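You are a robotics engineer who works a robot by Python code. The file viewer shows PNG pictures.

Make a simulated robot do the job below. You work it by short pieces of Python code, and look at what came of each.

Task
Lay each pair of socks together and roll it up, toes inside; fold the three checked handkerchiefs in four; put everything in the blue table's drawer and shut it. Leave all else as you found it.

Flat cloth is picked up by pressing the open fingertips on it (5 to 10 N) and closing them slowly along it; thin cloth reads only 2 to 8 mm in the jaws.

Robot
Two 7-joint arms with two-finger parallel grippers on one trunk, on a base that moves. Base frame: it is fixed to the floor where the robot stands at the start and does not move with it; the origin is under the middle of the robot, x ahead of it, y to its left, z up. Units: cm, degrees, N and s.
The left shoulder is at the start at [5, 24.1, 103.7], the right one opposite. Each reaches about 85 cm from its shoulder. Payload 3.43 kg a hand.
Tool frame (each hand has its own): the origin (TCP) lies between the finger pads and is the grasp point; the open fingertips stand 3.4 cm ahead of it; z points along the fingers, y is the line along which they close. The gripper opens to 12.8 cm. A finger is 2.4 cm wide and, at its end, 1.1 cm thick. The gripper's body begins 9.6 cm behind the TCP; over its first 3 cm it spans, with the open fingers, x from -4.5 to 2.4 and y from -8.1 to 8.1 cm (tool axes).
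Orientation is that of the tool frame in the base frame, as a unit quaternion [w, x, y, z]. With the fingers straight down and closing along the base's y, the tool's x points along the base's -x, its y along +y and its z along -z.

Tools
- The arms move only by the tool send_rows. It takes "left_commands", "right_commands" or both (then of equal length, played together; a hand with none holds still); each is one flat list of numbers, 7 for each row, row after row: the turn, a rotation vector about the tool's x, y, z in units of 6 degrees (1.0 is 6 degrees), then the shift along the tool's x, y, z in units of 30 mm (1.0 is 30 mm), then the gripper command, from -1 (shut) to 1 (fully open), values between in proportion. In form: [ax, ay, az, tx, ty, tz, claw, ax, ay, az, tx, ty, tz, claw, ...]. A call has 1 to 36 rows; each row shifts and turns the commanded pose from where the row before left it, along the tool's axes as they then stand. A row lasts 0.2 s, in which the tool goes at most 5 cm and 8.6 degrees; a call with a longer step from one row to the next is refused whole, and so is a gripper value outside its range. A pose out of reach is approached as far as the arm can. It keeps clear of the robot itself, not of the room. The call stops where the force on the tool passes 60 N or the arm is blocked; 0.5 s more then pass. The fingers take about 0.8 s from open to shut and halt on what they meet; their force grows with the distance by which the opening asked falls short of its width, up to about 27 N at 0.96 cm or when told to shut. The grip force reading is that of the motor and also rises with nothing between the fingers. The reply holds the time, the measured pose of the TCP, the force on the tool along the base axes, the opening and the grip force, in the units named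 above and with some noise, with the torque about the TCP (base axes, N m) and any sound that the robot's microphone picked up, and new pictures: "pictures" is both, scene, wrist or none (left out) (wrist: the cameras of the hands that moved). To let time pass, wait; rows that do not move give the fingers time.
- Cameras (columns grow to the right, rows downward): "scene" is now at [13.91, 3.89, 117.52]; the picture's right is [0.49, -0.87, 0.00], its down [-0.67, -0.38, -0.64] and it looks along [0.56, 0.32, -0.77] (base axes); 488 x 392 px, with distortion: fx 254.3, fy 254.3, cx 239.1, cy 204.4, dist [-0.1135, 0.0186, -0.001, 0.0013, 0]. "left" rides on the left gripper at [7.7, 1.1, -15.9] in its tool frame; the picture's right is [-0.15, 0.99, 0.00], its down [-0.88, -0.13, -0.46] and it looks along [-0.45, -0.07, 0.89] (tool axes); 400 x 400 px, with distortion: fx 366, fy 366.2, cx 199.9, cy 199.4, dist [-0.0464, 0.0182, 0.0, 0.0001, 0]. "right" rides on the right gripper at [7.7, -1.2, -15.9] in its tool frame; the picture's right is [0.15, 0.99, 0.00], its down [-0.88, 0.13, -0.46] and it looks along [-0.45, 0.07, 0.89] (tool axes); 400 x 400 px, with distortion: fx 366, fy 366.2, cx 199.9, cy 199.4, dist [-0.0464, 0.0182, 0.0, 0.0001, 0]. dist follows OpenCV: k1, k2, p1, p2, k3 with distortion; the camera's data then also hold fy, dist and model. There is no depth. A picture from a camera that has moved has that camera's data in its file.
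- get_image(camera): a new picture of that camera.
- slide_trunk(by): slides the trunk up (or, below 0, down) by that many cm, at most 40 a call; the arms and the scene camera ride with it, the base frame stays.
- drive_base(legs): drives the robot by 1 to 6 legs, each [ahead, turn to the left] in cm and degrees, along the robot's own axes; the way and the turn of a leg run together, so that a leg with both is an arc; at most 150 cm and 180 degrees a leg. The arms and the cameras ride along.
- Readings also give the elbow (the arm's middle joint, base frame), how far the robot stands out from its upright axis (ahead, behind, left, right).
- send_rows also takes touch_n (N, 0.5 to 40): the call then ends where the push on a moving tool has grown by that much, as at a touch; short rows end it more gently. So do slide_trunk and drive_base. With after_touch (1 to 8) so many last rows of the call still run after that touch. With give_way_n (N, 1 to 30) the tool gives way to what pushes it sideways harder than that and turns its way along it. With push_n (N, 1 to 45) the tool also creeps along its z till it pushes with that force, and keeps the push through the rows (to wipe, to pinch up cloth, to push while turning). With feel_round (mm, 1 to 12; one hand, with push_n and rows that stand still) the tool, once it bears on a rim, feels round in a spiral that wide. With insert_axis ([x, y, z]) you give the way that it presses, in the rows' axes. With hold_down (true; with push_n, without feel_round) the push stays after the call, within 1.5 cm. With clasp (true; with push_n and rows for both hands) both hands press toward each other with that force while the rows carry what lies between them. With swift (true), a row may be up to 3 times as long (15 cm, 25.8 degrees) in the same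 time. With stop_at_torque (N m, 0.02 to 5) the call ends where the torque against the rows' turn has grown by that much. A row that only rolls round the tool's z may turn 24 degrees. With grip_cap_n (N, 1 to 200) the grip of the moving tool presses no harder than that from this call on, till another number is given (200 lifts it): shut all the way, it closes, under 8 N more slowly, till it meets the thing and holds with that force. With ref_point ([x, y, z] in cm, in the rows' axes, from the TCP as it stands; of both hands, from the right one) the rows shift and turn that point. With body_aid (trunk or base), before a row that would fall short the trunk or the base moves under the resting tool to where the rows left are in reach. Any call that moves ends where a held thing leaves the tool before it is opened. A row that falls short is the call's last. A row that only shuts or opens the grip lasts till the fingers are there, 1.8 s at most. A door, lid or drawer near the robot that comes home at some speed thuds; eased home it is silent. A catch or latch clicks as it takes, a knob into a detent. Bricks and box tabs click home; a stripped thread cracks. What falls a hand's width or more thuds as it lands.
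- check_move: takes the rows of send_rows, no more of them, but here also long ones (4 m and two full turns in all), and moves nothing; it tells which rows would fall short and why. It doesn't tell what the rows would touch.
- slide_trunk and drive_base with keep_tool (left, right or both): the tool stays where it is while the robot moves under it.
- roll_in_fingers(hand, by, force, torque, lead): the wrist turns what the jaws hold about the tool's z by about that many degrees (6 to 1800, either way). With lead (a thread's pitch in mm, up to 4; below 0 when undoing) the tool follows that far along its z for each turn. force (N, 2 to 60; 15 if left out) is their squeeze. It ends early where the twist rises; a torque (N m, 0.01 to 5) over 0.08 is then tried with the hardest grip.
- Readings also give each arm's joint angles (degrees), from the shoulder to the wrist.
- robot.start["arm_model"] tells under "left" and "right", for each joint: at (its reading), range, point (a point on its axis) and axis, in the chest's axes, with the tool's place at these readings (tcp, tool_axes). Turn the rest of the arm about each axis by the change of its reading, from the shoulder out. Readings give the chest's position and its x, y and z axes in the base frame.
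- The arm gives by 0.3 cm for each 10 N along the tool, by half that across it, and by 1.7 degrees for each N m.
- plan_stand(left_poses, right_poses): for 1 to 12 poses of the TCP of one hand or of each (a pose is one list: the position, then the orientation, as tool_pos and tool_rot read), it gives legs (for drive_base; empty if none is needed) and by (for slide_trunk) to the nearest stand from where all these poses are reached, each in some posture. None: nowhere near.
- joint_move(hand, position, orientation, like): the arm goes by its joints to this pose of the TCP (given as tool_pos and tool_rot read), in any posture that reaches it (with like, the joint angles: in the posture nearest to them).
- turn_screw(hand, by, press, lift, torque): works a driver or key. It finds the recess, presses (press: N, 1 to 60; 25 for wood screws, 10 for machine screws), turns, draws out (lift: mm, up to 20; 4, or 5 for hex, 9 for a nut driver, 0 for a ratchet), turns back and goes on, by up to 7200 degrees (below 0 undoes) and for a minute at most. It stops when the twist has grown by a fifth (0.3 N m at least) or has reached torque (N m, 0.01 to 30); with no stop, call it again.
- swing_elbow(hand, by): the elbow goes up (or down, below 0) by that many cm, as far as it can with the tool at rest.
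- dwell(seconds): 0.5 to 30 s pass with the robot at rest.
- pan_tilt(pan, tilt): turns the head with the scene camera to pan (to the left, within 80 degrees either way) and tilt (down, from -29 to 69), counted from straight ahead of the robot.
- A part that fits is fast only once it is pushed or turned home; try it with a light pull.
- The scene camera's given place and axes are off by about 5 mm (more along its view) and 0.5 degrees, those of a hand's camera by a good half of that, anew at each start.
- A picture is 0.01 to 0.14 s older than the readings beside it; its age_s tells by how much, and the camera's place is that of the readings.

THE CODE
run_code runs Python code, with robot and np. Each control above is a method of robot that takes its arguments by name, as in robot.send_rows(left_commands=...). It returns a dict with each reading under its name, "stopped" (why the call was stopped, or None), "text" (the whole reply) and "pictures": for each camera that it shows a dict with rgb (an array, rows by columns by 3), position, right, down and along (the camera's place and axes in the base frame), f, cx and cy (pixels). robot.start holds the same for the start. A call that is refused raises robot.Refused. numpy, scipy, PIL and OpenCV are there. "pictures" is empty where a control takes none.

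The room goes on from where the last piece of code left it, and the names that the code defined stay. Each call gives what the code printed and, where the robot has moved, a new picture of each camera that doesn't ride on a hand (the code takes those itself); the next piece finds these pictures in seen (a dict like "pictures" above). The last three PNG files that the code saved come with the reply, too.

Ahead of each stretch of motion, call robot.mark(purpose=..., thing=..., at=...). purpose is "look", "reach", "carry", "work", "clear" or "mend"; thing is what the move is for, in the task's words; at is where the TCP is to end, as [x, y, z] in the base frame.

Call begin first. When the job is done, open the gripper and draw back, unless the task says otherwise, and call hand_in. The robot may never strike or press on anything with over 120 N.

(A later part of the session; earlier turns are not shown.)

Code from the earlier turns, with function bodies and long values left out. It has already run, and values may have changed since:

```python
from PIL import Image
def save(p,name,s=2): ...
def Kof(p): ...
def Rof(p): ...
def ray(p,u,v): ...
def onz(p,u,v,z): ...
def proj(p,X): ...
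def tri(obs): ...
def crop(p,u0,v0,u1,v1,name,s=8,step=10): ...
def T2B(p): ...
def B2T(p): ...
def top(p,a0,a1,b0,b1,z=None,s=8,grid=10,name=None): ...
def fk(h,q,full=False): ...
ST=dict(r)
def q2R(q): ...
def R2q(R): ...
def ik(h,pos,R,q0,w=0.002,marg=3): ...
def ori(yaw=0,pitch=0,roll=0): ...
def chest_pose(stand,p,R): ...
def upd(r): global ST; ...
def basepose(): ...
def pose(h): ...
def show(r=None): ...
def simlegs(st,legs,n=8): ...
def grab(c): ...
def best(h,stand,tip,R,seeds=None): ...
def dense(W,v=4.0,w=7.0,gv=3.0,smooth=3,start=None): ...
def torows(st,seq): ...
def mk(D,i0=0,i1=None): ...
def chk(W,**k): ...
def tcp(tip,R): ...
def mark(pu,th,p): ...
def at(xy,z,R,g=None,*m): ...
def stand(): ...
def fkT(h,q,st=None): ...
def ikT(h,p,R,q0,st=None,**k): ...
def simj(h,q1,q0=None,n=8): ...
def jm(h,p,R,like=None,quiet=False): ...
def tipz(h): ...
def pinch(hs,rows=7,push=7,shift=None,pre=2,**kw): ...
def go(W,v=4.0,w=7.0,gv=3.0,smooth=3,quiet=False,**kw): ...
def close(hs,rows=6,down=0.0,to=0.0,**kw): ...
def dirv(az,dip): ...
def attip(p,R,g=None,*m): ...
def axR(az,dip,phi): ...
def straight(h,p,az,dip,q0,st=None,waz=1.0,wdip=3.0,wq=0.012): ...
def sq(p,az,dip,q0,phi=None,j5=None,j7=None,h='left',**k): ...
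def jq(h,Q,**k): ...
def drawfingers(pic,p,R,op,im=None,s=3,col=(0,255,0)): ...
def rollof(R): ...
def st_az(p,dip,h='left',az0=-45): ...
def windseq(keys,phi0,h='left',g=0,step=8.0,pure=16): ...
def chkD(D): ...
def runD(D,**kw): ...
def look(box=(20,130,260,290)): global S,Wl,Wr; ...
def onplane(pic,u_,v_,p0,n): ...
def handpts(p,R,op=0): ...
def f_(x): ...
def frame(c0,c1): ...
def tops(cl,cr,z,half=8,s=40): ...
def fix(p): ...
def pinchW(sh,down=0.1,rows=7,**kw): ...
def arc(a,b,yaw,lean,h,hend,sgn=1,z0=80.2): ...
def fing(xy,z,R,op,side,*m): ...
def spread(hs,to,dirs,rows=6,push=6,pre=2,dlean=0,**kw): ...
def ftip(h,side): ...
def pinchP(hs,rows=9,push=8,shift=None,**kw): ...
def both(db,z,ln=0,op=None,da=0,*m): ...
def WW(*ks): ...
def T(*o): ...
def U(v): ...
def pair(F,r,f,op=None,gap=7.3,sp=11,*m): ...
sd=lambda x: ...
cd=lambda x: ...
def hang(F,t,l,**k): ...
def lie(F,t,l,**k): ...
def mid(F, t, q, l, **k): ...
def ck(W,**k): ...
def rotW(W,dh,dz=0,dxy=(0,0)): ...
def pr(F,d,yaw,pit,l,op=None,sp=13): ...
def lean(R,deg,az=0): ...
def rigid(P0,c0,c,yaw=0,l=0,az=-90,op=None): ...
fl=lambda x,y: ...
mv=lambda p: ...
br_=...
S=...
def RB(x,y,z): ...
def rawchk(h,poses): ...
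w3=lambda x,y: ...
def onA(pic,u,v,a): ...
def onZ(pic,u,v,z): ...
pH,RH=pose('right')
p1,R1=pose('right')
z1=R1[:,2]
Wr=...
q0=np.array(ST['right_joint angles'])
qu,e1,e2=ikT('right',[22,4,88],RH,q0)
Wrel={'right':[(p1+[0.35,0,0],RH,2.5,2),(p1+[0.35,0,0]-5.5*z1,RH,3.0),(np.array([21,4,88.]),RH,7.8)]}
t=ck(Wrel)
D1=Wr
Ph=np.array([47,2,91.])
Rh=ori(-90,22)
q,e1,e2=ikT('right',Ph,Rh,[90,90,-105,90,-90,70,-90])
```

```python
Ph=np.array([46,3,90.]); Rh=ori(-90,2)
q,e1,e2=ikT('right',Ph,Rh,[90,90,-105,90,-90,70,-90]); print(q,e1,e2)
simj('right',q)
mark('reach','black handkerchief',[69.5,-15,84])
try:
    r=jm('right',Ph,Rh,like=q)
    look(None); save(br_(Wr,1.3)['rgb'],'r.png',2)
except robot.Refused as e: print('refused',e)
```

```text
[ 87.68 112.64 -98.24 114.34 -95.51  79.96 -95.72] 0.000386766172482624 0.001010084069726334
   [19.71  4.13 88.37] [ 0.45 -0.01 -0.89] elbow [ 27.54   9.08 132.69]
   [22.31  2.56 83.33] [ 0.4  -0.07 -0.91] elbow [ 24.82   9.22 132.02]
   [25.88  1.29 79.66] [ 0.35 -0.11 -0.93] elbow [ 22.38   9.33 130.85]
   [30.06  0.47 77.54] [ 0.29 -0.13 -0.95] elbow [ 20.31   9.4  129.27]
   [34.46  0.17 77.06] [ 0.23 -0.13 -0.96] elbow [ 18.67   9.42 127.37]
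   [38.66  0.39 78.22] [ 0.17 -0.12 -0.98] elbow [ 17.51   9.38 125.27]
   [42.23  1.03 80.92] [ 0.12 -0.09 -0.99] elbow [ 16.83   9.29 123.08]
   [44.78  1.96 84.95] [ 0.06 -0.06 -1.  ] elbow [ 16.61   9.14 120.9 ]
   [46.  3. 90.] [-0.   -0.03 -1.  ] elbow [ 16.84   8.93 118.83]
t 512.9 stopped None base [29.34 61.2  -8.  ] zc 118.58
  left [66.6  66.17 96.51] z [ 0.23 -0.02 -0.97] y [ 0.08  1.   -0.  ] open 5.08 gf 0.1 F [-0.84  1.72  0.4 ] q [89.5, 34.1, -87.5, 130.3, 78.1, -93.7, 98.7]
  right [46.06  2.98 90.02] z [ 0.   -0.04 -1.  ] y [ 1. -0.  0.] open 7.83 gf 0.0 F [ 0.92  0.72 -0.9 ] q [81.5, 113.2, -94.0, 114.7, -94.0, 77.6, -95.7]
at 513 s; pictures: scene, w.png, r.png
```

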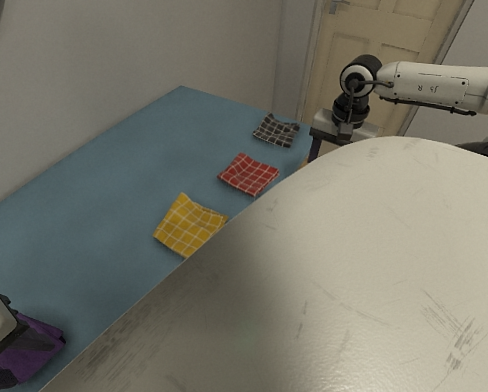

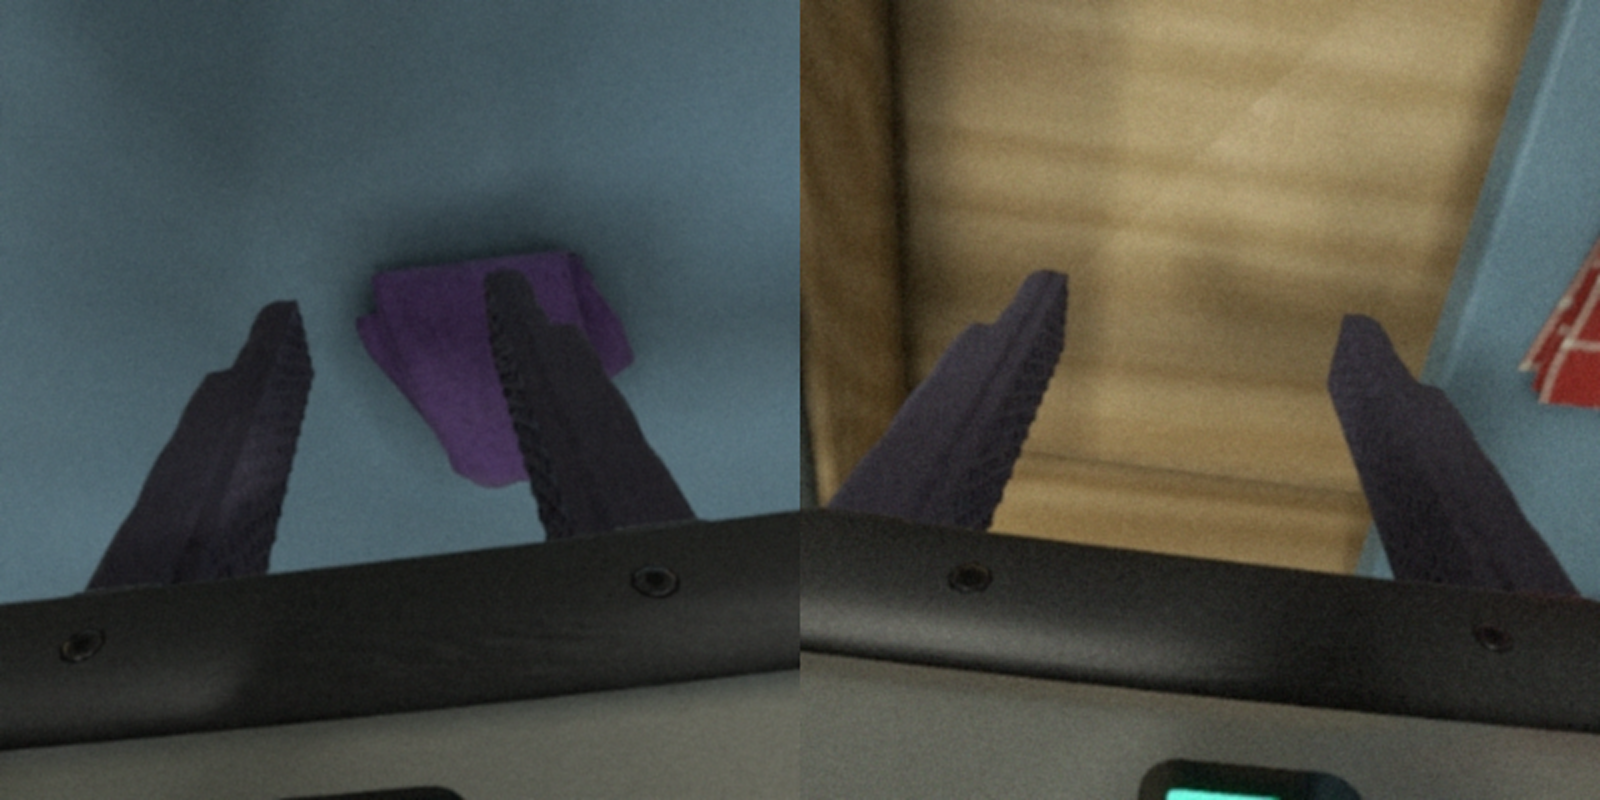

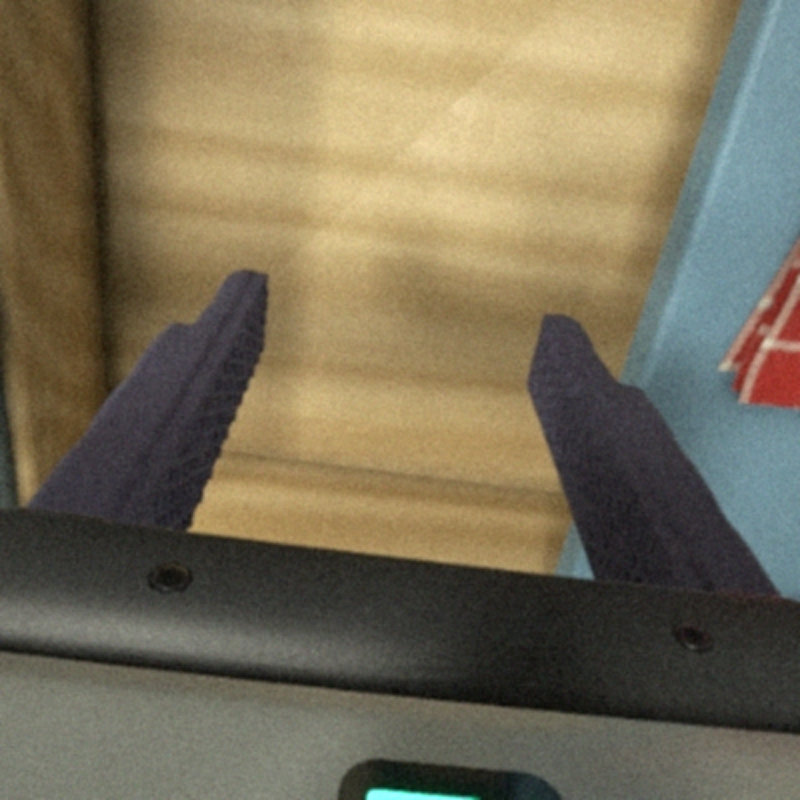

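```python
D2=Wr
print(B2T(D1['position']),B2T(D2['position']))
for z in (62,63,64,65,66):
    print(z,'front',onZ(D2,46,10,z),onZ(D2,52,180,z),'side',onZ(D2,115,227,z),onZ(D2,275,246,z))
print('rim',[onZ(D2,6,215,z) for z in (73,74,75,76)],[onZ(D2,4,228,z) for z in (77.5,)])
print('D1 side rim',[onZ(D1,265,282,z) for z in (72,73,74,75,76)])
ims=[]
for z in (62,64,66):
    ims.append(np.vstack([top(br_(D1,1.3),22,66,-24,20,z=z,s=9,grid=5),top(br_(D2,1.3),22,66,-24,20,z=z,s=9,grid=5)]))
Image.fromarray(np.hstack(ims)).save('t.png')
```

```text
[ 11.98  11.91 102.03] [ 44.85  11.28 105.63]
62 front [28.46  7.72 62.  ] [ 28.21 -12.9   62.  ] side [ 36.86 -19.19  62.  ] [ 60.32 -19.06  62.  ]
63 front [28.83  7.8  63.  ] [ 28.59 -12.35  63.  ] side [ 37.05 -18.5   63.  ] [ 59.96 -18.37  63.  ]
64 front [29.21  7.89 64.  ] [ 28.97 -11.79  64.  ] side [ 37.23 -17.8   64.  ] [ 59.61 -17.67  64.  ]
65 front [29.58  7.97 65.  ] [ 29.36 -11.24  65.  ] side [ 37.41 -17.1   65.  ] [ 59.26 -16.98  65.  ]
66 front [29.96  8.05 66.  ] [ 29.74 -10.69  66.  ] side [ 37.6 -16.4  66. ] [ 58.9  -16.28  66.  ]
rim [array([ 27.28, -11.74,  73.  ]), array([ 27.82, -11.04,  74.  ]), array([ 28.36, -10.33,  75.  ]), array([28.89, -9.63, 76.  ])] [array([ 29.35, -10.07,  77.5 ])]
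D1 side rim [array([ 42.8 , -20.77,  72.  ]), array([ 41.78, -19.68,  73.  ]), array([ 40.75, -18.6 ,  74.  ]), array([ 39.72, -17.51,  75.  ]), array([ 38.7 , -16.42,  76.  ])]
Traceback (most recent call last):
  File "code169", line 10, in <module>
    ims.append(np.vstack([top(br_(D1,1.3),22,66,-24,20,z=z,s=9,grid=5),top(br_(D2,1.3),22,66,-24,20,z=z,s=9,grid=5)]))
                          ~~~^^^^^^^^^^^^^^^^^^^^^^^^^^^^^^^^^^^^^^^^^
  File "code5", line 10, in top
    uv=proj(p,T2B(np.stack([A.ravel(),B.ravel(),np.full(A.size,z)],1))).astype(np.float32)
       ~~~~^^^^^^^^^^^^^^^^^^^^^^^^^^^^^^^^^^^^^^^^^^^^^^^^^^^^^^^^^^^^
  File "code3", line 12, in proj
    X=np.atleast_2d(np.array(X,float)); c=(X-p['position'])@Rof(p).T
                                             ~^^^^^^^^^^^^
KeyError: 'position'
at 513 s; pictures: none, as the robot has not moved
```

```python
def brt(p,k):
    d=dict(p); d['rgb']=np.clip(p['rgb'].astype(float)*k,0,255).astype(np.uint8); return d
ims=[]
for z in (61,63,65):
    ims.append(np.vstack([top(brt(D1,1.3),22,70,-24,20,z=z,s=9,grid=5),top(brt(D2,1.3),22,70,-24,20,z=z,s=9,grid=5)]))
Image.fromarray(np.hstack(ims)).save('t.png')
crop(brt(D2,1.6),0,140,100,270,'c.png',s=8,step=10)
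crop(brt(D1,1.5),160,150,400,310,'c2.png',s=5,step=20)
```

```text
at 513 s; pictures: t.png, c.png, c2.png
```

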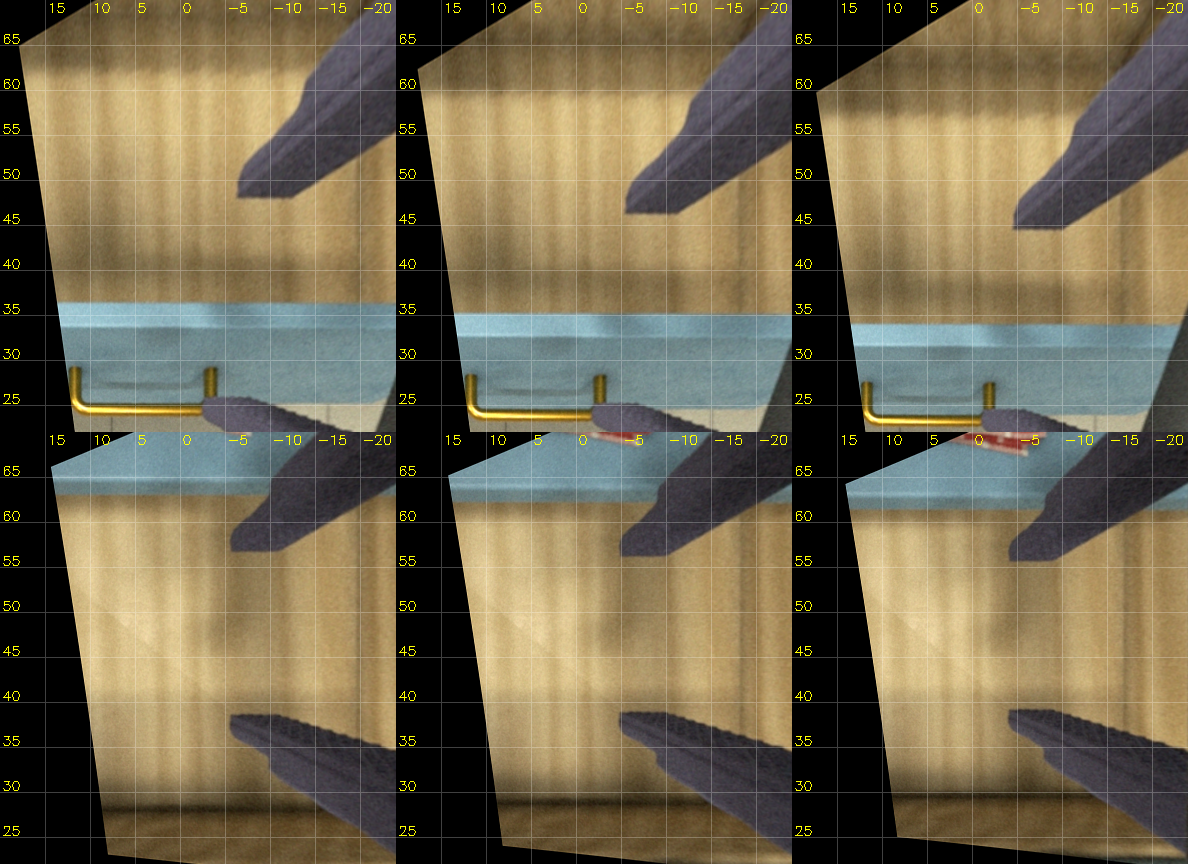

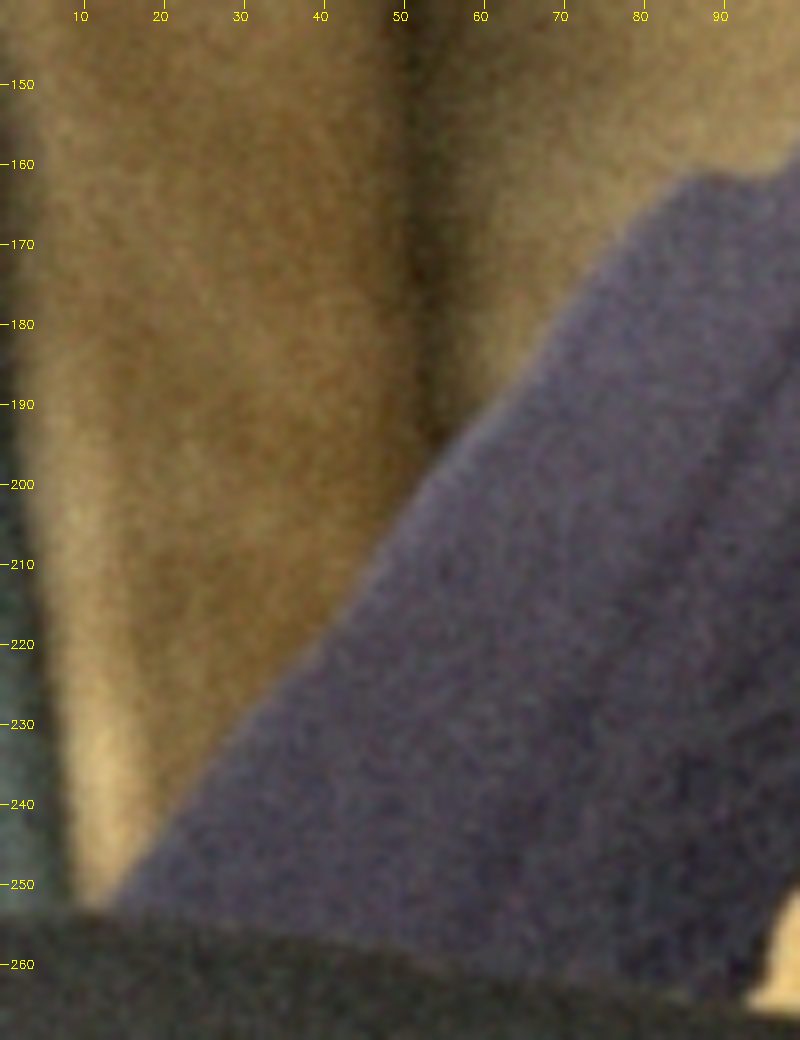

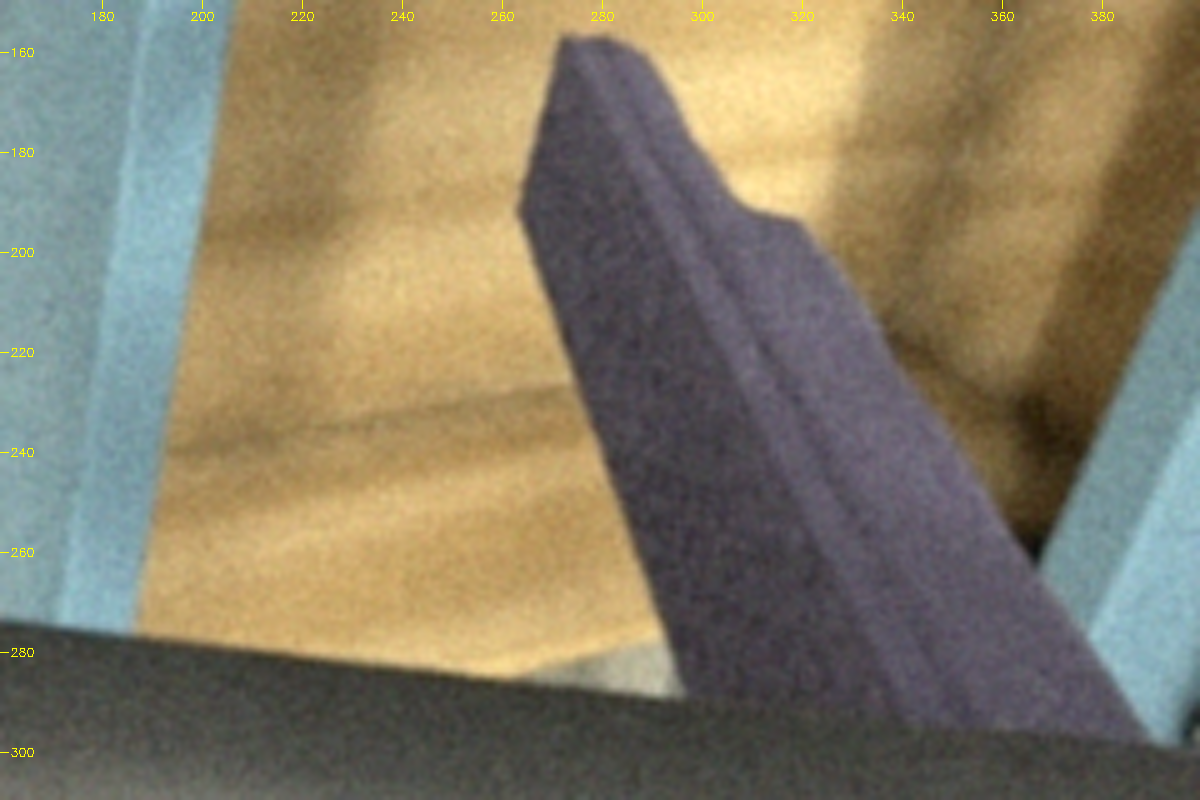

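```python
Rb=ori(-85,27)
W={'right':[(np.array([60,-6,91.5]),ori(-87,17),7.8),at([69.5,-15.5],85.5,Rb,7.8)]}
t=ck(W); print(t)
print(ck({'right':W['right']+[at([69.5,-17],79.6,Rb,7.8)]}))
if 'every' in t:
    r=go(W); look(None); save(brt(Wr,1.5)['rgb'],'r.png',2)
    top(brt(Wr,1.6),57,83,-30,-4,z=80.6,s=30,grid=2,name='t.png')
```

```text
10: every row is in reach
11: every row is in reach
t 515.4 stopped None base [29.34 61.2  -8.  ] zc 118.66
  left [66.61 66.16 96.5 ] z [ 0.23 -0.02 -0.97] y [ 0.08  1.   -0.  ] open 5.08 gf 0.2 F [-0.25  1.59  0.5 ] q [89.4, 34.1, -87.6, 130.3, 77.9, -93.6, 98.7]
  right [ 69.47 -14.75  88.85] z [ 0.04 -0.45 -0.89] y [ 1.    0.09 -0.  ] open 7.83 gf 0.1 F [-1.65  3.52  0.5 ] q [80.1, 66.3, -92.9, 55.3, -112.7, 68.5, -106.5]
  > right joints allow a turn about the tool's z of: [280.0, -60.0]
at 515 s; pictures: scene, w.png, r.png, t.png
```

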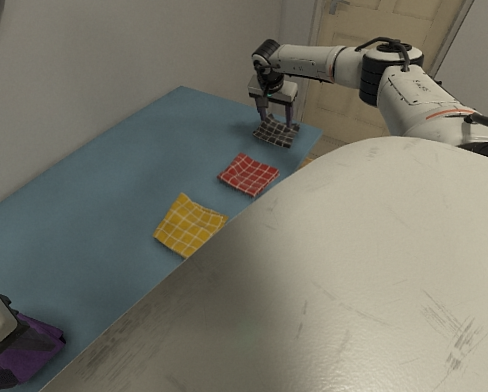

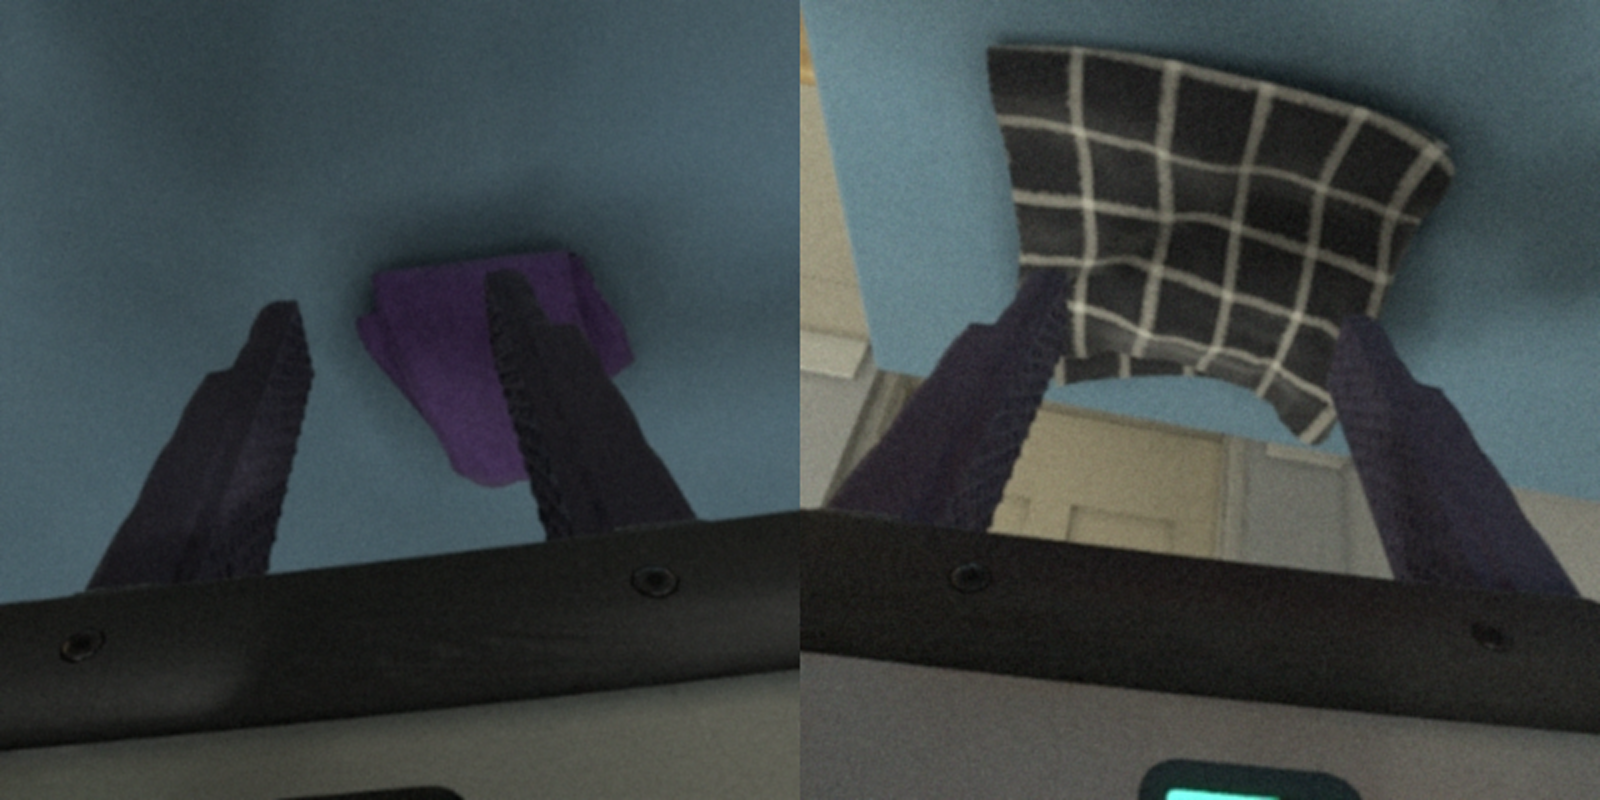

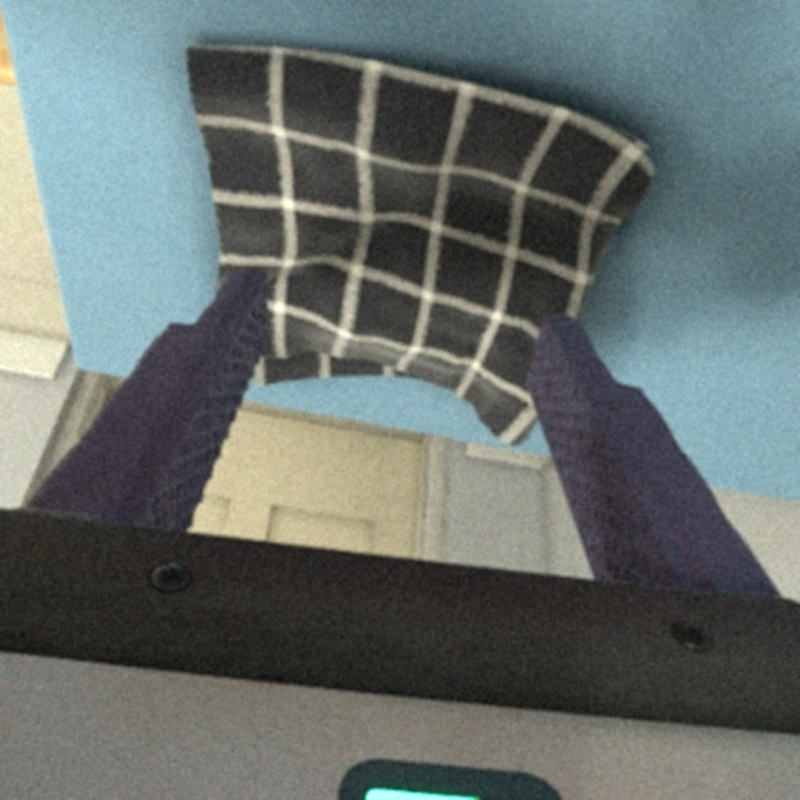

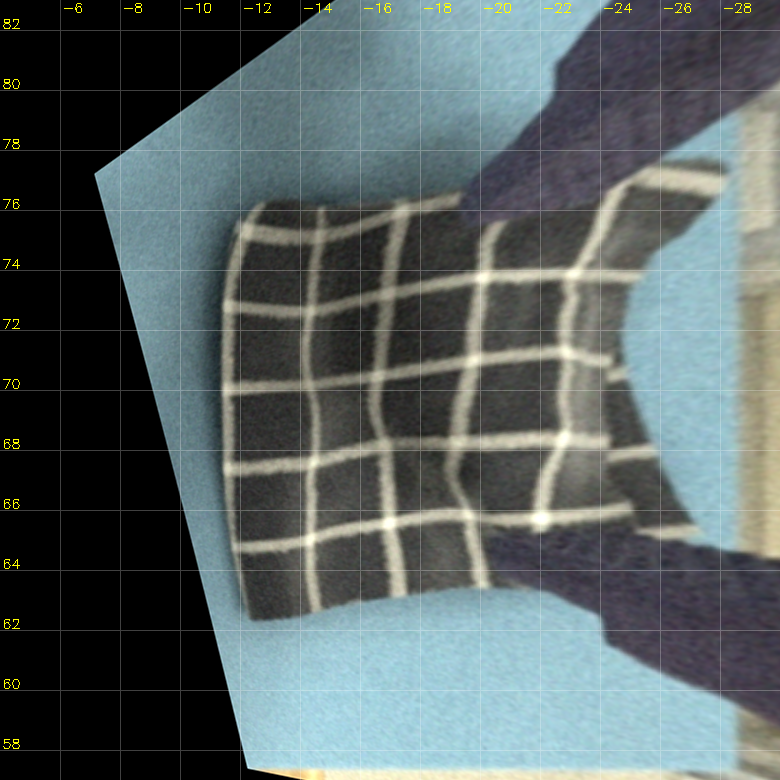

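```python
Rb=ori(-84,26)
W={'right':[at([69.6,-16.8],81.3,Rb,7.8),at([69.6,-17],80.3,Rb,7.8,1.5)]}
t=ck(W); print(t)
if 'every' in t:
    mark('reach','black handkerchief',W['right'][-1][0])
    r=go(W,v=3)
    if not r['bad']:
        r=pinchP(['right'],rows=9,push=8,shift={'right':np.array([-0.1,0.95])})
    print(tipz('right'))
    look(None)
```

```text
5: every row is in reach
t 516.6 stopped None base [29.34 61.2  -8.  ] zc 118.66
  left [66.6  66.19 96.5 ] z [ 0.22 -0.02 -0.97] y [ 0.08  1.   -0.01] open 5.08 gf 0.0 F [-0.02  1.62  0.5 ] q [89.4, 34.2, -87.6, 130.3, 77.9, -93.6, 98.7]
  right [ 69.46 -16.47  83.88] z [ 0.05 -0.44 -0.9 ] y [0.99 0.11 0.  ] open 7.83 gf 0.1 F [0.01 3.1  2.8 ] q [73.4, 61.1, -92.4, 43.2, -108.2, 60.3, -112.4]
  > right joints allow a turn about the tool's z of: [290.0, -60.0]
t 519.6 stopped None base [29.34 61.2  -8.  ] zc 118.66
  left [66.61 66.17 96.51] z [ 0.22 -0.02 -0.97] y [ 0.08  1.   -0.01] open 5.08 gf 0.1 F [0.08 1.9  0.3 ] q [89.4, 34.1, -87.6, 130.2, 77.9, -93.6, 98.7]
  right [ 69.62 -15.71  83.8 ] z [ 0.05 -0.44 -0.9 ] y [0.99 0.11 0.01] open 0.38 gf 27.0 F [1.44 0.95 7.7 ] q [73.4, 61.9, -92.7, 46.1, -109.3, 60.4, -109.8]
  > right joints allow a turn about the tool's z of: [280.0, -60.0]
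80.3098557524053
at 520 s; pictures: scene, w.png
```

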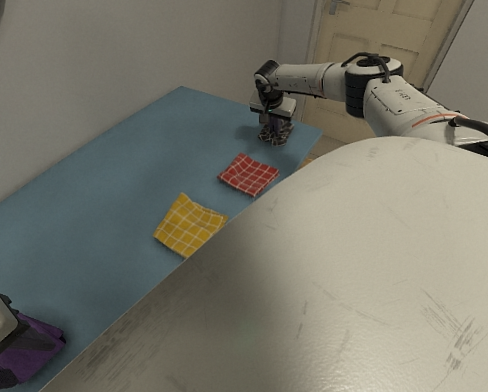

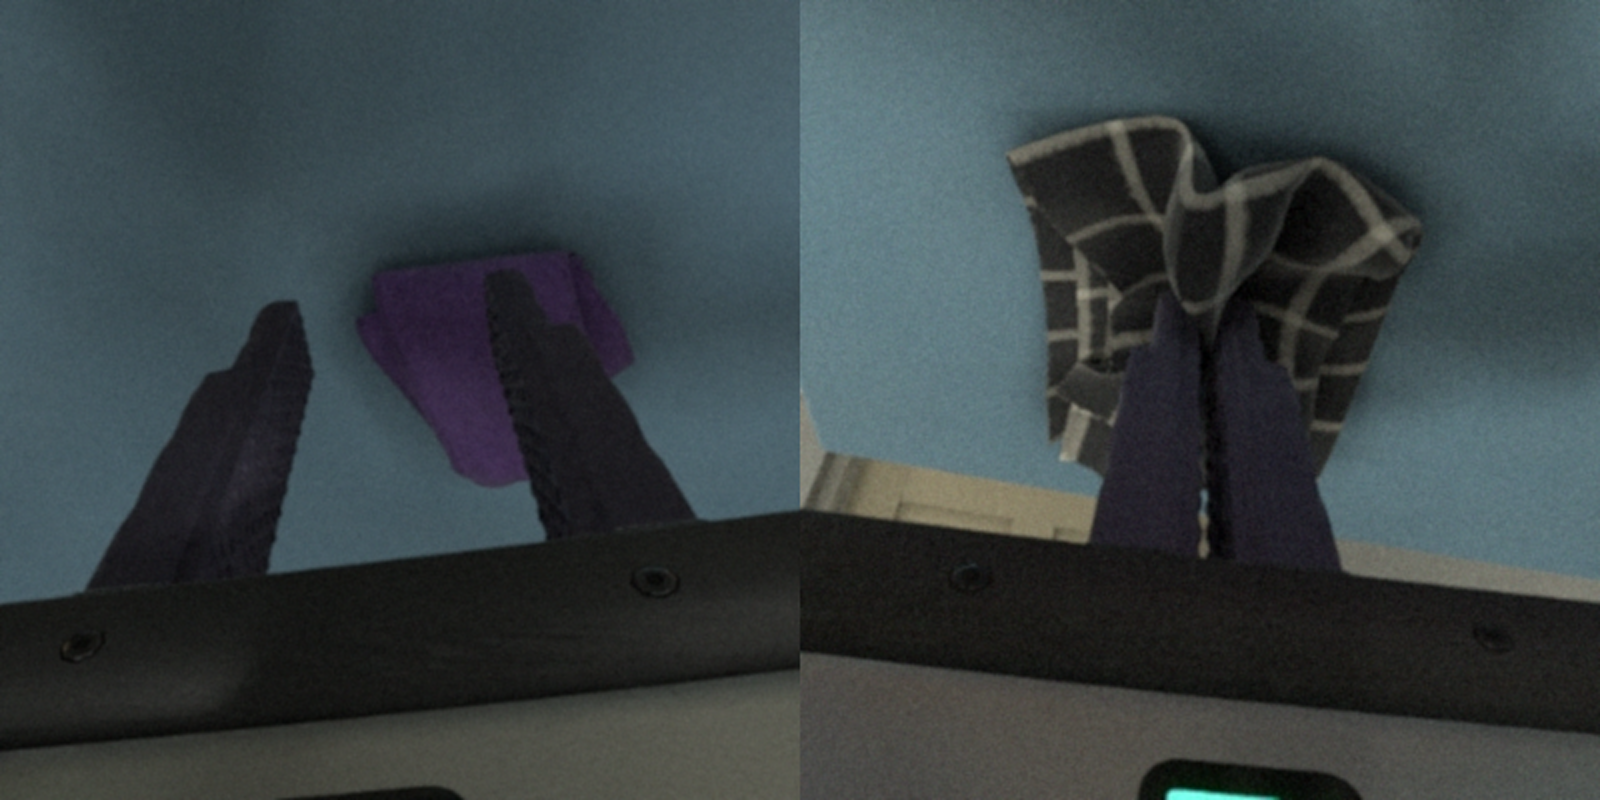

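```python
crop(brt(Wr,2.0),90,40,330,260,'c.png',s=5,step=20)
crop(brt(S,2.0),245,105,305,160,'c2.png',s=16,step=10)
top(brt(Wr,2.0),59,81,-28,-6,z=80.3,s=36,grid=2,name='t.png')
```

```text
at 520 s; pictures: c.png, c2.png, t.png
```

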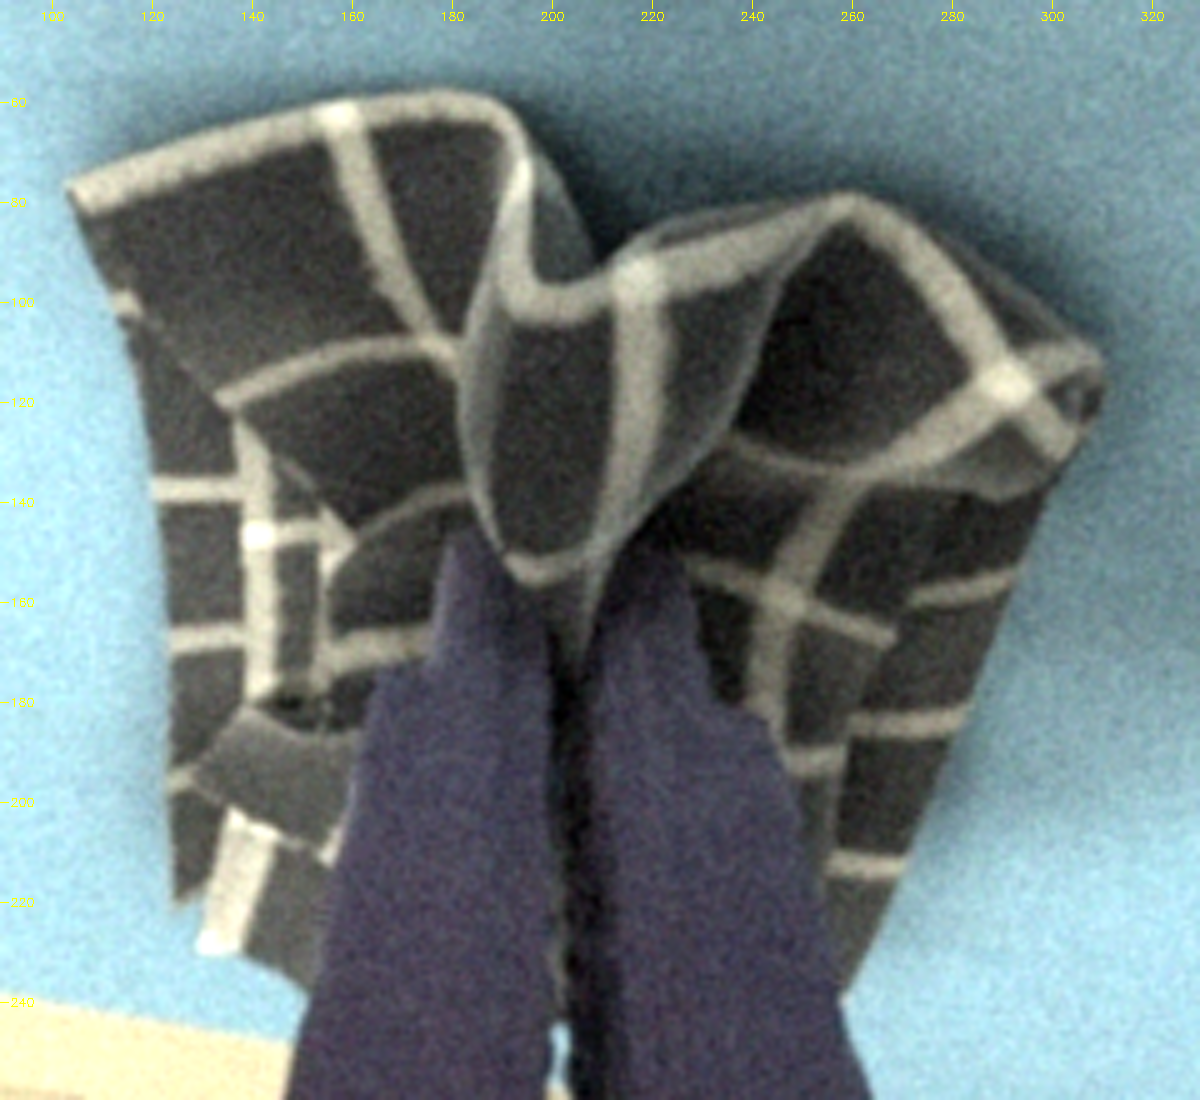

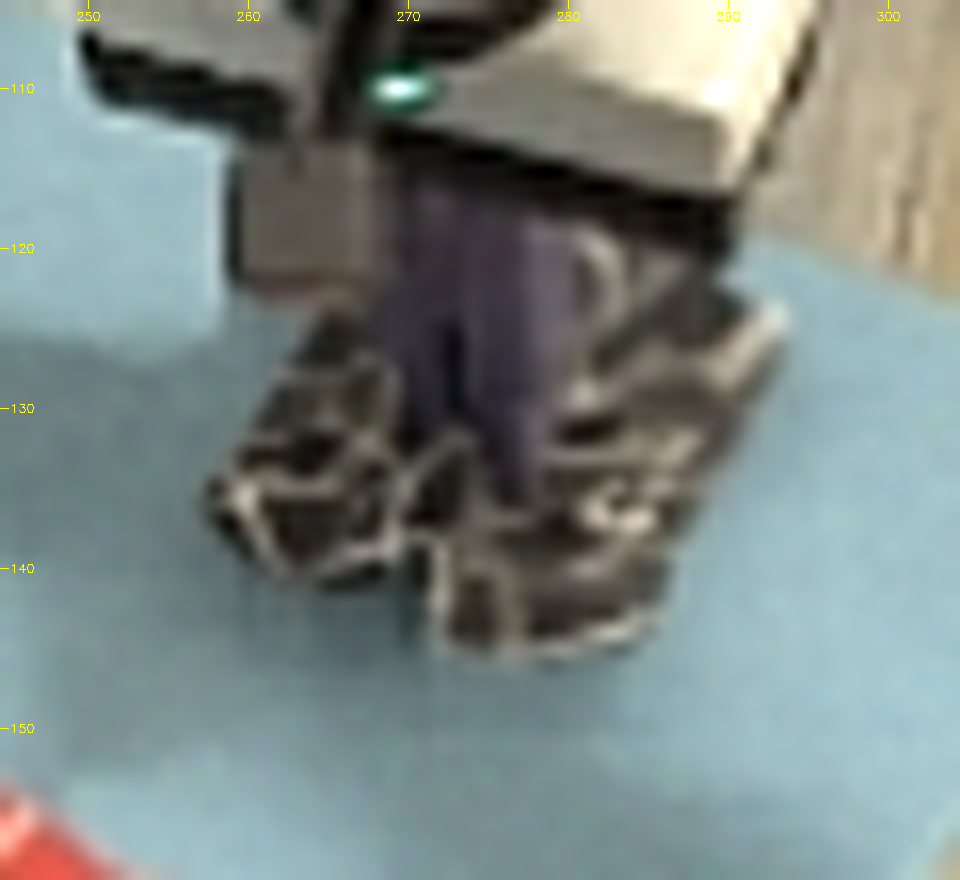

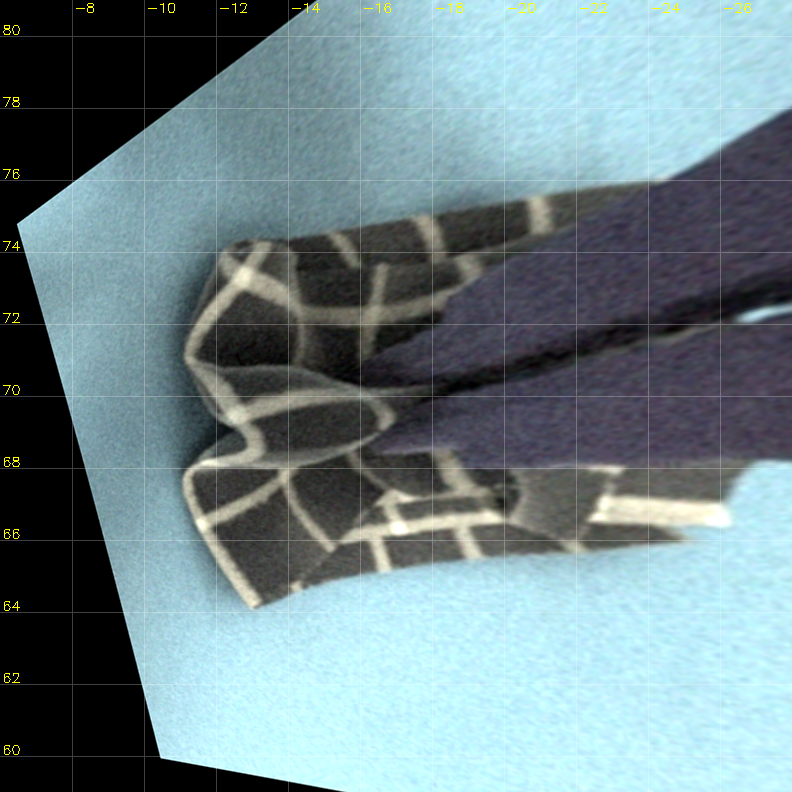

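```python
p,R=pose('right')
mark('carry','black handkerchief',[37,-9.5,67])
r=go({'right':[(p+[-1.0,1.0,4.5],lean(R,4,96),0)]},v=1.5)
look(None)
crop(brt(Wr,2.0),70,20,350,260,'c.png',s=4,step=20)
crop(brt(S,2.0),245,100,305,160,'c2.png',s=16,step=10)
```

```text
t 521.2 stopped None base [29.34 61.2  -8.  ] zc 118.66
  left [66.63 66.12 96.51] z [ 0.23 -0.02 -0.97] y [ 0.08  1.   -0.  ] open 5.08 gf 0.1 F [-0.17  1.78  0.1 ] q [89.4, 34.1, -87.6, 130.2, 78.0, -93.6, 98.7]
  right [ 68.41 -14.72  87.9 ] z [ 0.04 -0.37 -0.93] y [0.99 0.1  0.  ] open 0.35 gf 27.0 F [-0.48  2.11 -0.7 ] q [78.3, 66.9, -90.6, 52.5, -107.4, 68.4, -112.6]
  > right joints allow a turn about the tool's z of: [280.0, -60.0]
at 521 s; pictures: scene, w.png, c.png, c2.png
```

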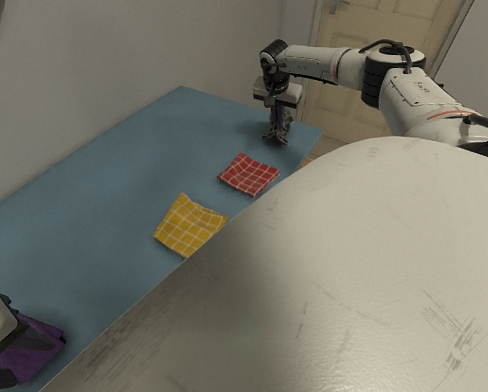

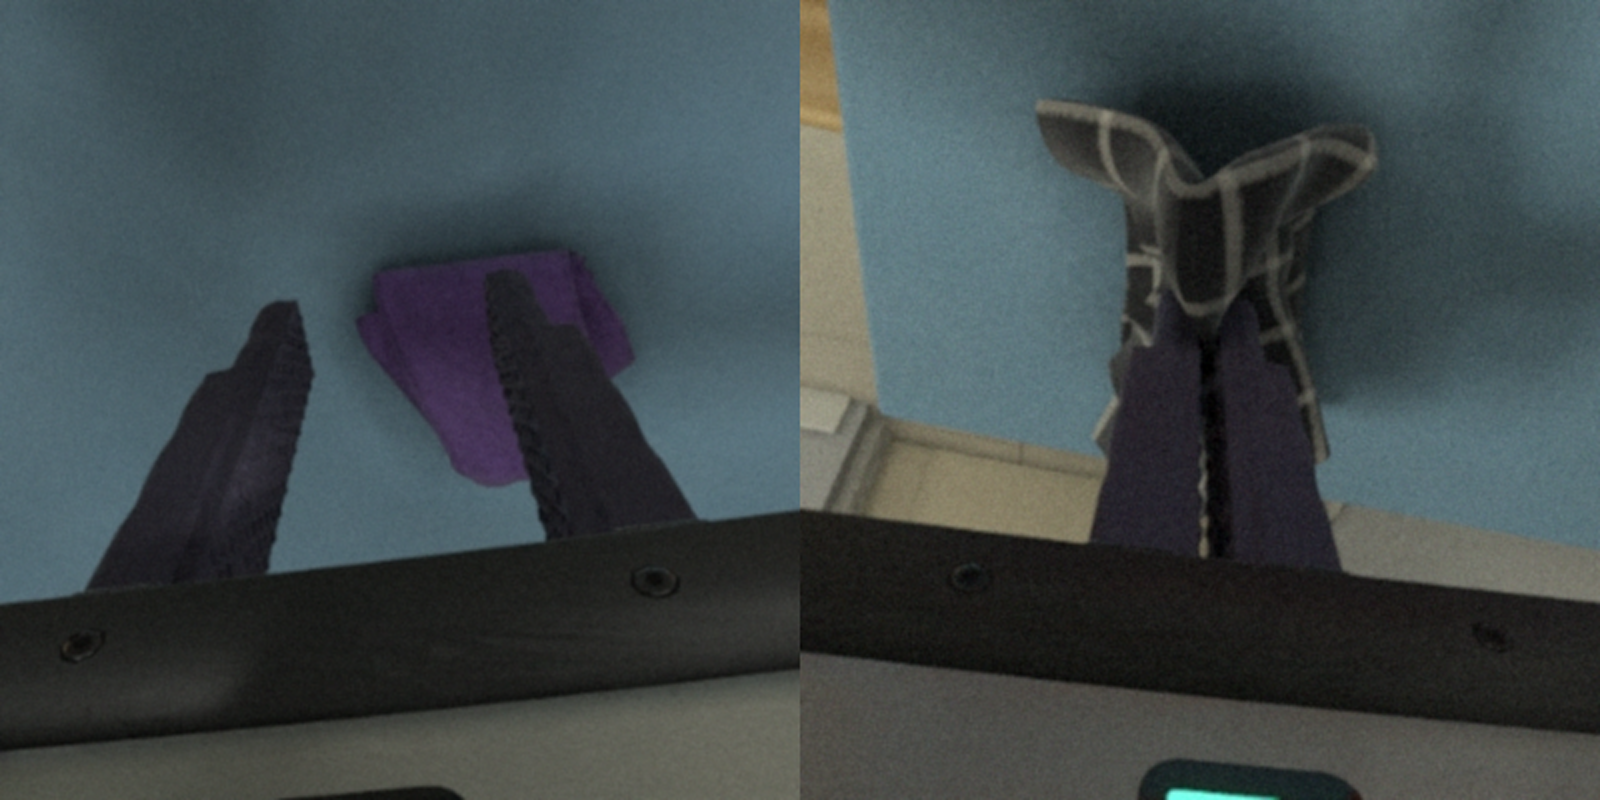

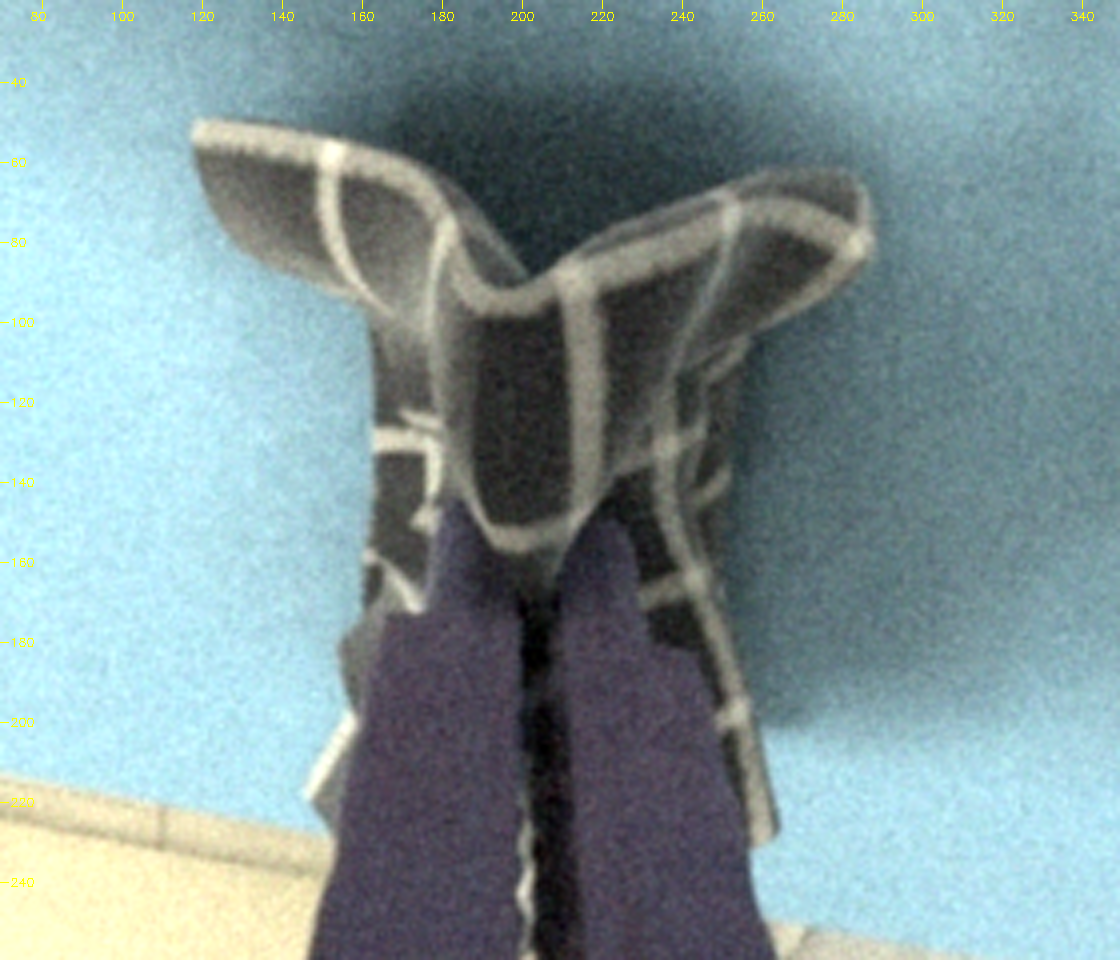

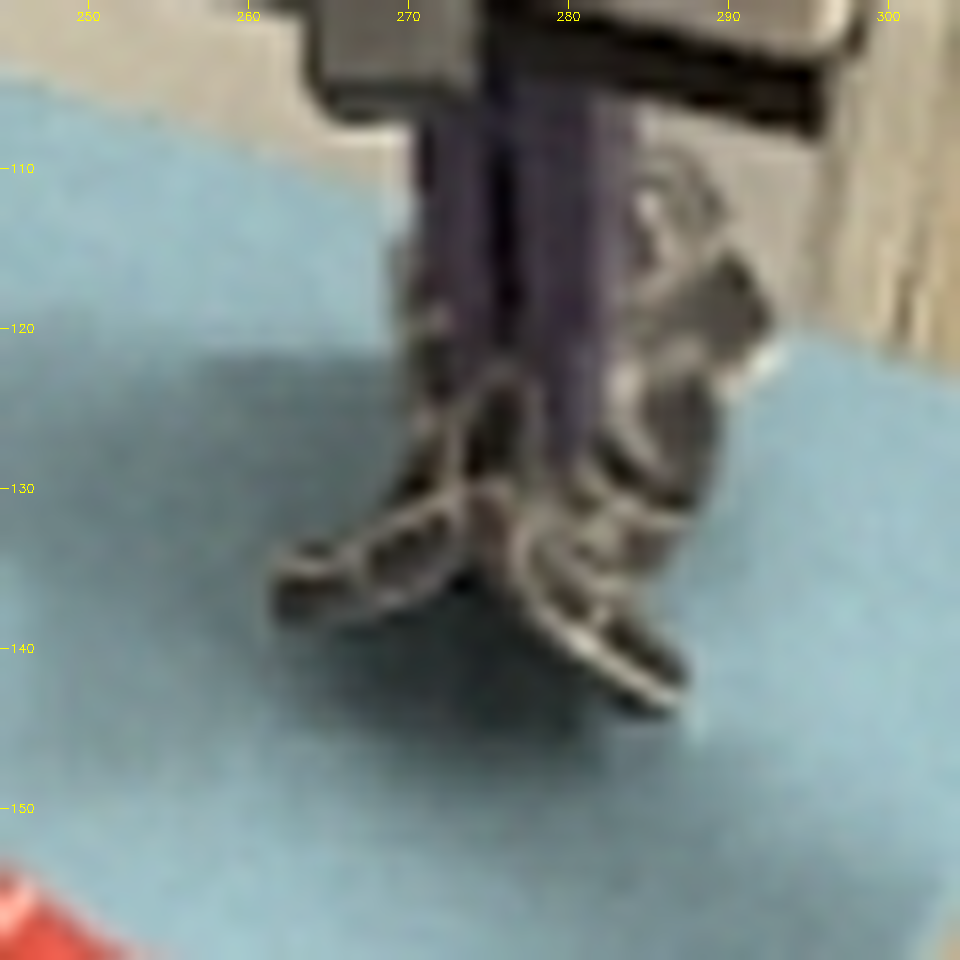

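```python
ZD=63.0
Rp=ori(-90,23)
W={'right':[at([62,-13.5],87,Rp,0),at([49,-10.5],87,Rp,0),at([41,-9.3],82,Rp,0),at([38.7,-9.2],74,Rp,0),at([38.7,-9.2],68.5,Rp,0,2)]}
t=ck(W,v=3.2); print(t)
print(ck({'right':W['right']+[at([38.7,-9.2],62.5,Rp,0)]}))
hp=handpts(*at([38.7,-9.2],63,Rp)[:2],7.8); print(hp[:4],hp.min(0),hp.max(0))
if 'every' in t:
    r=go(W,v=3.2); look(None)
    crop(brt(Wr,2.0),40,0,380,270,'c.png',s=3,step=20)
```

```text
16: every row is in reach
16: every row is in reach
[[31.3  -7.25 76.3 ]
 [46.1  -7.25 76.3 ]
 [31.3  -2.83 74.42]
 [46.1  -2.83 74.42]] [ 31.3  -11.23  62.92] [46.1   7.71 83.01]
t 524.8 stopped None base [29.34 61.2  -8.  ] zc 118.57
  left [66.63 66.12 96.5 ] z [ 0.23 -0.02 -0.97] y [ 0.08  1.   -0.  ] open 5.08 gf 0.1 F [-0.8   1.27 -0.2 ] q [89.5, 34.1, -87.5, 130.2, 78.1, -93.7, 98.7]
  right [38.72 -8.72 71.99] z [-0.01 -0.39 -0.92] y [ 1.   -0.   -0.01] open 0.35 gf 26.9 F [1.66 3.22 1.7 ] q [70.9, 99.9, -127.3, 94.2, -131.5, 35.2, -70.2]
  > right joints allow a turn about the tool's z of: [250.0, -110.0]
at 525 s; pictures: scene, w.png, c.png
```

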